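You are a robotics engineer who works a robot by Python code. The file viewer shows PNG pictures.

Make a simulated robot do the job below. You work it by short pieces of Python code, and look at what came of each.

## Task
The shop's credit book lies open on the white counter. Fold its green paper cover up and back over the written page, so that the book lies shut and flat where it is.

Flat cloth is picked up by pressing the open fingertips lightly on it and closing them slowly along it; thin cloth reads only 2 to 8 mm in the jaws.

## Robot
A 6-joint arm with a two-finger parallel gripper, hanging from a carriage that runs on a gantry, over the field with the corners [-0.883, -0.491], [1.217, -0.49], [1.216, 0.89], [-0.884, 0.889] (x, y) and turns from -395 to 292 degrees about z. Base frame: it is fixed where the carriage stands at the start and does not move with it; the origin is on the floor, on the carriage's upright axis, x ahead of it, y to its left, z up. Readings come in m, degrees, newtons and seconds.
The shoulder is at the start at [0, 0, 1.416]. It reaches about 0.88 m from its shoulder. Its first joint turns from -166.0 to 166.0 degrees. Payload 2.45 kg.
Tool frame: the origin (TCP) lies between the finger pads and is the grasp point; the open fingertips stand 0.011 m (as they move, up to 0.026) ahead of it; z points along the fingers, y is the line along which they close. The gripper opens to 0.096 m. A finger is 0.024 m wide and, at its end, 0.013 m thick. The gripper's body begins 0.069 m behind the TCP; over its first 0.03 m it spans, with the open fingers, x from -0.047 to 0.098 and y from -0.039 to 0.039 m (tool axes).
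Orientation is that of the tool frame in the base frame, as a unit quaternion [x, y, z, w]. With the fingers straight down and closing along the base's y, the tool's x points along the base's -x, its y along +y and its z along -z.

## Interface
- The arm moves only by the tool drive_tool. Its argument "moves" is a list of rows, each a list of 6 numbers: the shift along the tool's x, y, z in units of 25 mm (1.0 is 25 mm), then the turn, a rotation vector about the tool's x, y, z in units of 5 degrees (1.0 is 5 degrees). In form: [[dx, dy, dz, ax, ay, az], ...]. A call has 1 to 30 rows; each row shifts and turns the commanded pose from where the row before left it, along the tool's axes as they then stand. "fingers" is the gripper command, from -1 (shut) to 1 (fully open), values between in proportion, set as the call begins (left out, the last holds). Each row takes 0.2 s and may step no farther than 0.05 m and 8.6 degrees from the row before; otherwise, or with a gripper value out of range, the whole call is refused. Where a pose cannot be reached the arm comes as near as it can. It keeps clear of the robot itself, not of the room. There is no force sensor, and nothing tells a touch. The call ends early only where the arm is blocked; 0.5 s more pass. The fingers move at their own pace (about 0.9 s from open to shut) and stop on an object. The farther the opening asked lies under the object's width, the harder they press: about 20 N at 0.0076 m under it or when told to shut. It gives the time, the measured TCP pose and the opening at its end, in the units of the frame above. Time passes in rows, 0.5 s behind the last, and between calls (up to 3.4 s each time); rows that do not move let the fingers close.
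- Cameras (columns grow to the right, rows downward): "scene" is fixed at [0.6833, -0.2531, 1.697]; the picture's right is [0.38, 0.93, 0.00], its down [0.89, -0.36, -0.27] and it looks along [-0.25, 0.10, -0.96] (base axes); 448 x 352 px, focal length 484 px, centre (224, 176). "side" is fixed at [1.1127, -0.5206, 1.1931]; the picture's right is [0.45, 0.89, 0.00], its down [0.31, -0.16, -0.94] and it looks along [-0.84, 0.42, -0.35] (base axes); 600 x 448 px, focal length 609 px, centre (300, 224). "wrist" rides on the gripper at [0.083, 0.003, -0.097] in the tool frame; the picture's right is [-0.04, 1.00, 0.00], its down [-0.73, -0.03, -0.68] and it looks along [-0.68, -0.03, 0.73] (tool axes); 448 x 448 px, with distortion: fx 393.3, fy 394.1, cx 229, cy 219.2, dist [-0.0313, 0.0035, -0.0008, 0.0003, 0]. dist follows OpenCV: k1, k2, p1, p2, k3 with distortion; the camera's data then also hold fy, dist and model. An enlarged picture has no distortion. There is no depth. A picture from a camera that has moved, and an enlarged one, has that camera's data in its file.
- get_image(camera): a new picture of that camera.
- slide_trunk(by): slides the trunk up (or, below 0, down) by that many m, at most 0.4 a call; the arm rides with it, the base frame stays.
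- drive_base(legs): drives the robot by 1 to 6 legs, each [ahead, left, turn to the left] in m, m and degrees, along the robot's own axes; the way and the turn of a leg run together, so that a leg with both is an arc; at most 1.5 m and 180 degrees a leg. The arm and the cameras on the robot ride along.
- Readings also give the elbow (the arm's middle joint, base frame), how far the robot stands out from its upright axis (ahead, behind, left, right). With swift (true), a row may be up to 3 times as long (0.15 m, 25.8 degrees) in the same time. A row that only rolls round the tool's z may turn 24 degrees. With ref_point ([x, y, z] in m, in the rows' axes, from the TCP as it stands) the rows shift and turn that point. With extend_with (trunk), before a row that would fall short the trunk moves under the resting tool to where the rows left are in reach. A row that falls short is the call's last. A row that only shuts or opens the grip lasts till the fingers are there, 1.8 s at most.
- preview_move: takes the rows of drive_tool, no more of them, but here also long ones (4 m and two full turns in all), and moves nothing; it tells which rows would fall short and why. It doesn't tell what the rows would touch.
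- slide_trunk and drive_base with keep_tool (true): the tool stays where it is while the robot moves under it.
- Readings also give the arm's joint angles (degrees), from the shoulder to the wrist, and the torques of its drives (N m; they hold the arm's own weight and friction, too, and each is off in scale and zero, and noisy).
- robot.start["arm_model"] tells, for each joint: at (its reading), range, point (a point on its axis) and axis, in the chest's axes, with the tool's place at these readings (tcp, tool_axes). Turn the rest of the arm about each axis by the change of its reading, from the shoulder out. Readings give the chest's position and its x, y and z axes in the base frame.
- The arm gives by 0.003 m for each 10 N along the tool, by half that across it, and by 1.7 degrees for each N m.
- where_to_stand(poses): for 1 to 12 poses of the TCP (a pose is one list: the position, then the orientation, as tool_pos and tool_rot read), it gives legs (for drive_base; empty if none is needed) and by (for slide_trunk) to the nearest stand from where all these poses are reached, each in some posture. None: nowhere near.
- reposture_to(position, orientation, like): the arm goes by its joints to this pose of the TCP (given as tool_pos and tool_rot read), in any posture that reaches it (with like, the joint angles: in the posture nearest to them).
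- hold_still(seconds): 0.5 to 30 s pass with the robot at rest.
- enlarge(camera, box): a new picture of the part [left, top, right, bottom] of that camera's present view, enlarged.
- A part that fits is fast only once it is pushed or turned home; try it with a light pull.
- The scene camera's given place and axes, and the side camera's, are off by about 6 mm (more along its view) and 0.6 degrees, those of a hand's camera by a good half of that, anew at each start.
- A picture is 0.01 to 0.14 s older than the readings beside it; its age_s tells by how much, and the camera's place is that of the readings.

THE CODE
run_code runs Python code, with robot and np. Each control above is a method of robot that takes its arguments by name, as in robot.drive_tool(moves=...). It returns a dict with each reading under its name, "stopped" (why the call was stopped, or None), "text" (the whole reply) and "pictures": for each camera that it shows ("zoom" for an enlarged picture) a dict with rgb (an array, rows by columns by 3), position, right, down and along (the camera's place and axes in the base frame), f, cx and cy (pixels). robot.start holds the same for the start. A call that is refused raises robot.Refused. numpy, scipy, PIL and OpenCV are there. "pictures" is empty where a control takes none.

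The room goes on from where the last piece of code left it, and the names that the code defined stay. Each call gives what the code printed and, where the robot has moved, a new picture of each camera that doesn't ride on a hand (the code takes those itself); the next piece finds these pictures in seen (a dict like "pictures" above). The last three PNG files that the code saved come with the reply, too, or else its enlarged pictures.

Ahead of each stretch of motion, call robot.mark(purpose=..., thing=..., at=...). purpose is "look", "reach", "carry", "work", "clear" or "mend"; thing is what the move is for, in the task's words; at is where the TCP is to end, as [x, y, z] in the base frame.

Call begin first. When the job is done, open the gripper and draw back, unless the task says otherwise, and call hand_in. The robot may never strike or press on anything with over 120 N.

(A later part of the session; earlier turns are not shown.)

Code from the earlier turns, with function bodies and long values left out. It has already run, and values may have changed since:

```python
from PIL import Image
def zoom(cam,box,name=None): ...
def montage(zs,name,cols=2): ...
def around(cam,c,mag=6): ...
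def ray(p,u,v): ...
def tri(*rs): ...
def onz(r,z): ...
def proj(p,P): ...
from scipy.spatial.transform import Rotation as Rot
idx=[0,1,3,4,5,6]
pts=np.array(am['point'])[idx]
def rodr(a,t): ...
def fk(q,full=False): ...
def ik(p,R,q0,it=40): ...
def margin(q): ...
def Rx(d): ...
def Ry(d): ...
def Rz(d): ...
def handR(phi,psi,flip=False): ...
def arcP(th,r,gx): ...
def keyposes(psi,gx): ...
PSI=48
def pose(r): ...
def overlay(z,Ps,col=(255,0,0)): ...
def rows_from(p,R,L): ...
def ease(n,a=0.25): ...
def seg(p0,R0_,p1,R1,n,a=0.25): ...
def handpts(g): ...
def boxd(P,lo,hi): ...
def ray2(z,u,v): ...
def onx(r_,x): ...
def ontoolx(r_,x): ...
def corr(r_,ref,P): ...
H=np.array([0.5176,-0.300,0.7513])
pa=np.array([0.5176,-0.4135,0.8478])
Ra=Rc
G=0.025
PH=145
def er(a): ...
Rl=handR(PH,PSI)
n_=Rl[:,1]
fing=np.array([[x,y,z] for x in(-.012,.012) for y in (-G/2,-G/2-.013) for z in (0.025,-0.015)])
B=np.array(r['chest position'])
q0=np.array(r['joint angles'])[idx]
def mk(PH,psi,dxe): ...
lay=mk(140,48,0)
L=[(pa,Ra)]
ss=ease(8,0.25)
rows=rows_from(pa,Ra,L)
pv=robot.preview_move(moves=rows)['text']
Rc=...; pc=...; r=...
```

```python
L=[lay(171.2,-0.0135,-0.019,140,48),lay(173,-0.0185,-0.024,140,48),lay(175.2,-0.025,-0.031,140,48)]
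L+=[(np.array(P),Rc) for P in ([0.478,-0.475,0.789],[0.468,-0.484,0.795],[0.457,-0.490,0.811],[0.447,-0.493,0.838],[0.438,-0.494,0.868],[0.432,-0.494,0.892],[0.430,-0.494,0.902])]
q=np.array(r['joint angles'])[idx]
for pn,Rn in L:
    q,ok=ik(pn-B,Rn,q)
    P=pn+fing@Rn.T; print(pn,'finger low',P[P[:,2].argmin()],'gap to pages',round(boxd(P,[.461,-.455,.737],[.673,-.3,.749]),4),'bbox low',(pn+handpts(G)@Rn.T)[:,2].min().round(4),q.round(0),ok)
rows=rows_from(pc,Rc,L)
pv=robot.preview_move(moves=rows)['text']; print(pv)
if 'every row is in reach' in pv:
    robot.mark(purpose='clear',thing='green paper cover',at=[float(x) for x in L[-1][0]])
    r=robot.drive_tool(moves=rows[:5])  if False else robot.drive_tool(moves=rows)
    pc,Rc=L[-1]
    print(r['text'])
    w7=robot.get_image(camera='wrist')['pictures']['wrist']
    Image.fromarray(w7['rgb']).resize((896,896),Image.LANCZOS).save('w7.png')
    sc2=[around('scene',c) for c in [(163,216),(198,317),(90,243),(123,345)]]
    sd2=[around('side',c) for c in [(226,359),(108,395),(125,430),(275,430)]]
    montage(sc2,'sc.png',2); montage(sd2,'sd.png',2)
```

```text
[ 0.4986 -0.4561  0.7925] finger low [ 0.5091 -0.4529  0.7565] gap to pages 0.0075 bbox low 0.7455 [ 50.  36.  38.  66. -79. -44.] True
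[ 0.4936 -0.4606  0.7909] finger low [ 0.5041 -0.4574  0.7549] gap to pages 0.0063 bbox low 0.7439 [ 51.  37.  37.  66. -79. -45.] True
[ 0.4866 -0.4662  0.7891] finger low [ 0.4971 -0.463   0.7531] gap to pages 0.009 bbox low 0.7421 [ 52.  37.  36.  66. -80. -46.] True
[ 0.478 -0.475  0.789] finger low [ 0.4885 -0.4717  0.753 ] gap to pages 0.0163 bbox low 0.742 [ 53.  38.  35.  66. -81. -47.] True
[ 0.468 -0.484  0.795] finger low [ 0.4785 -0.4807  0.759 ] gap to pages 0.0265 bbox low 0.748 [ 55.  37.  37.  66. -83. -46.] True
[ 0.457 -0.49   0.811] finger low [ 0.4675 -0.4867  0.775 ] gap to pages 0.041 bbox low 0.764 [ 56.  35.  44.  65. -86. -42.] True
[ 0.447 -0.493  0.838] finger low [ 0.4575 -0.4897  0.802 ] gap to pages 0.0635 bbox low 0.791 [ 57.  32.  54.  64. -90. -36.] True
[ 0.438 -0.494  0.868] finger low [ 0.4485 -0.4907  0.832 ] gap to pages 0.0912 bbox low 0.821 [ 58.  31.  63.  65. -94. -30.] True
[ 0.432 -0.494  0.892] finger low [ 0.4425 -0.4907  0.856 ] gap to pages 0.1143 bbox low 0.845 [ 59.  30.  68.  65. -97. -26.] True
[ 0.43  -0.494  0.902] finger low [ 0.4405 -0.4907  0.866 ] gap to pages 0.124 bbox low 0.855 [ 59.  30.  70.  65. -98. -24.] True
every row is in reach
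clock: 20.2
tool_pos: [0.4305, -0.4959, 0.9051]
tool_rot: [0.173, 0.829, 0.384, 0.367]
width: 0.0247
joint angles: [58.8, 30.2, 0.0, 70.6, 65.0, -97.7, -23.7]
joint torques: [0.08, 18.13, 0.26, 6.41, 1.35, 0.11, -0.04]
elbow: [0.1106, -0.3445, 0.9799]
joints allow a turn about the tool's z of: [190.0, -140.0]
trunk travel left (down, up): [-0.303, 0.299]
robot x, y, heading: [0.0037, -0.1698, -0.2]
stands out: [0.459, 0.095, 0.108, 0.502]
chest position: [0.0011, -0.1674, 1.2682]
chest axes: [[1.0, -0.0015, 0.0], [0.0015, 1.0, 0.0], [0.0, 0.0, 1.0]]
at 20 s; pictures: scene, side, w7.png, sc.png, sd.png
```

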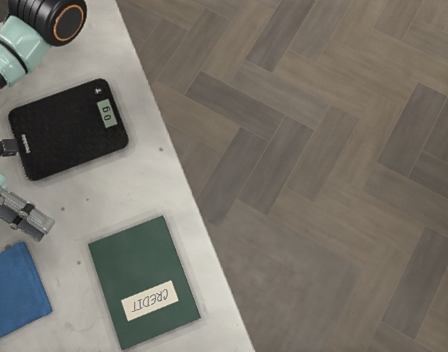

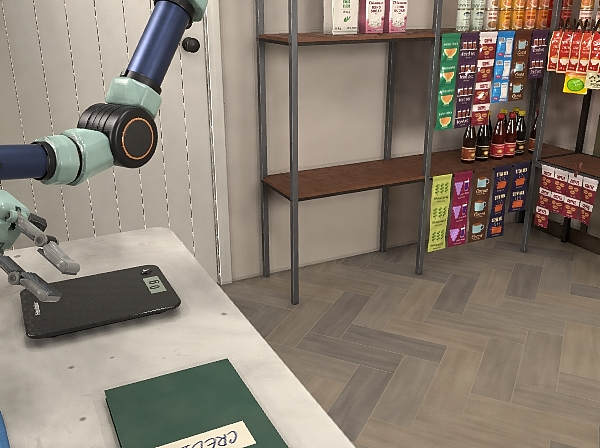

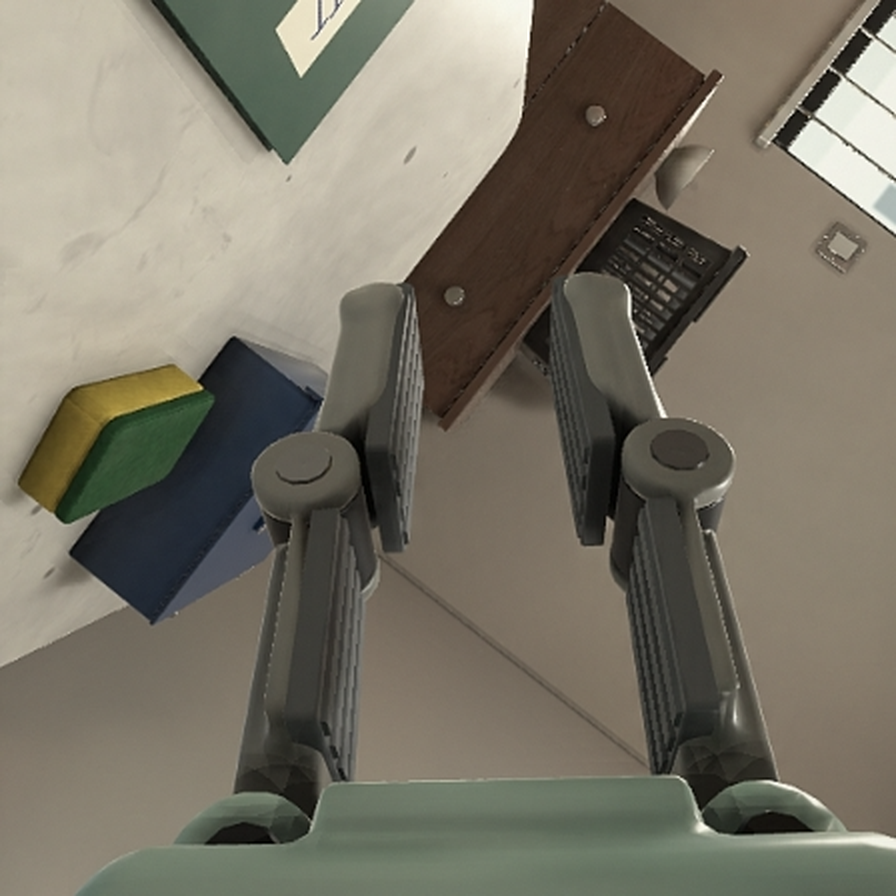

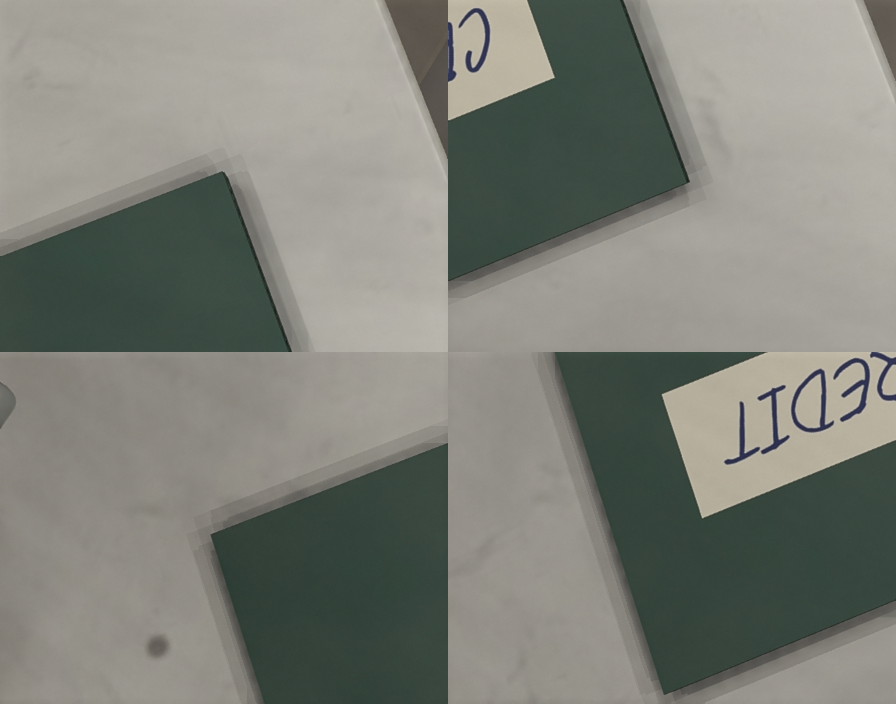

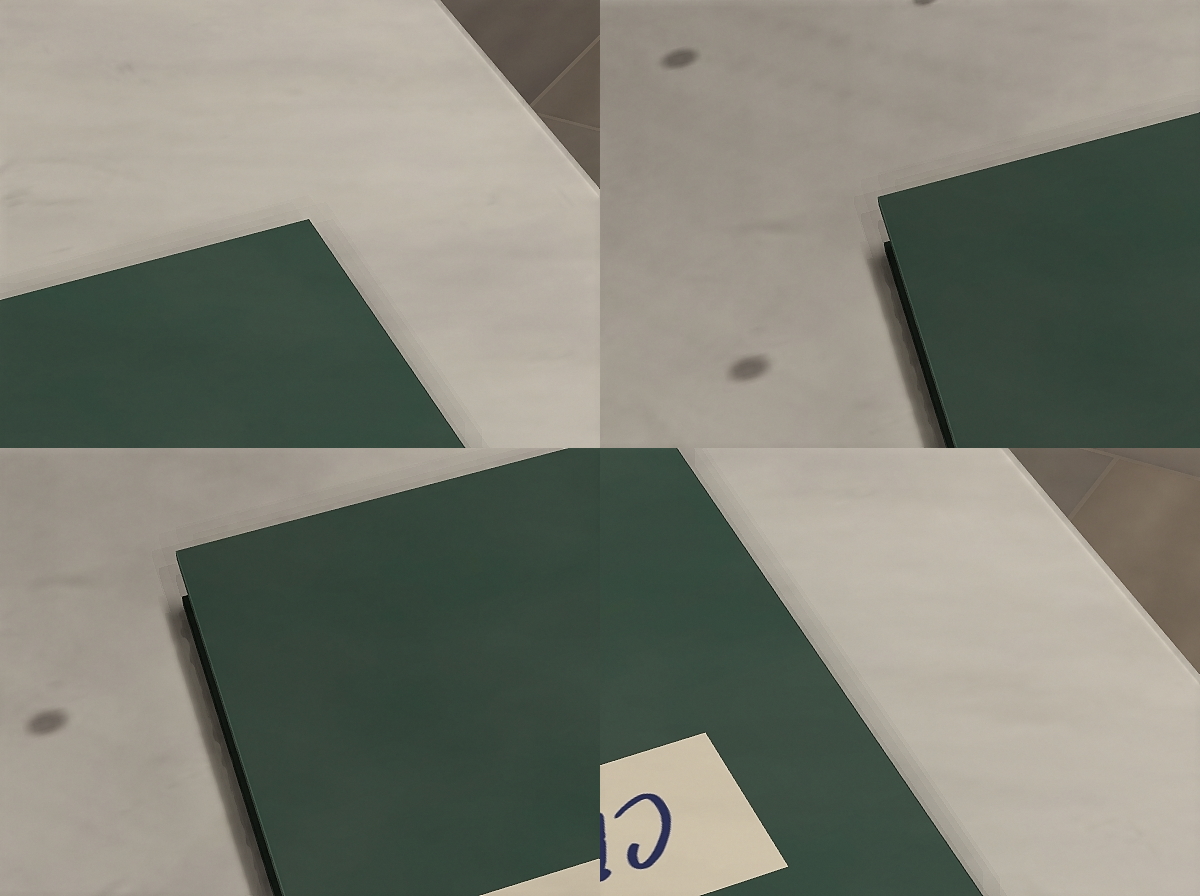

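```python
a=tri(ray(sc2[0],223,171),ray(sd2[0],309,219))[0]; b=tri(ray(sc2[2],211,535-352),ray(sd2[1],878-600,197))[0]
print('hinge corner',a,'free corner',b,'tilt deg',np.degrees(np.arctan2(b[2]-a[2],a[1]-b[1])),'shift',a-np.array([0.4626,-0.2989,0.7562]))
robot.mark(purpose='clear',thing='green paper cover',at=[0.43,-0.495,0.904])
r=robot.drive_tool(moves=[[0,0,0,0,0,0]],fingers=1)
print(r['text'])
```

```text
hinge corner [ 0.4626 -0.297   0.7559] free corner [ 0.4619 -0.4522  0.7553] tilt deg -0.2090444030773583 shift [ 0.      0.0019 -0.0003]
clock: 21.1
tool_pos: [0.4306, -0.4947, 0.9046]
tool_rot: [0.173, 0.829, 0.384, 0.367]
width: 0.0957
joint angles: [58.7, 30.1, 0.0, 70.6, 65.0, -97.7, -23.6]
joint torques: [0.33, 18.32, 0.38, 6.29, 1.44, 0.32, -0.04]
elbow: [0.1106, -0.3445, 0.9799]
joints allow a turn about the tool's z of: [190.0, -140.0]
trunk travel left (down, up): [-0.303, 0.299]
robot x, y, heading: [0.0037, -0.1698, -0.2]
stands out: [0.447, 0.095, 0.108, 0.502]
chest position: [0.0011, -0.1673, 1.2682]
chest axes: [[1.0, -0.0015, 0.0], [0.0015, 1.0, 0.0], [0.0, 0.0, 1.0]]
at 21 s; pictures: scene, side
```

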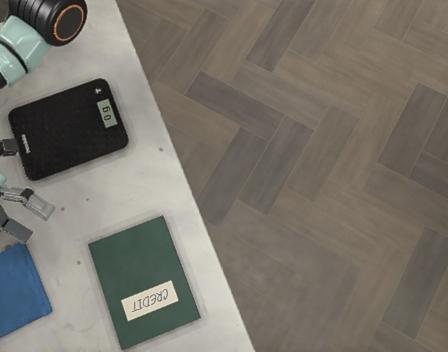

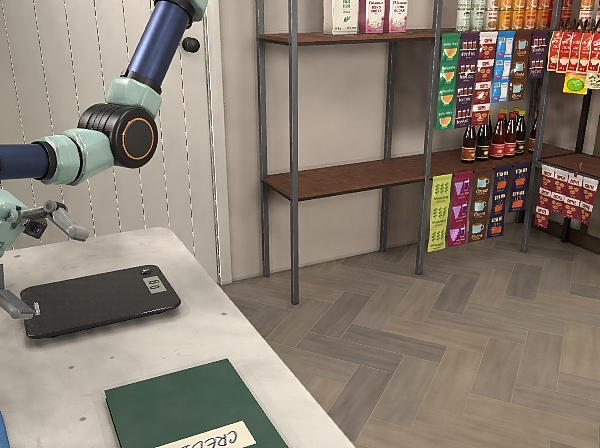

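Request:
hand_in()

```text
Handed in.
```

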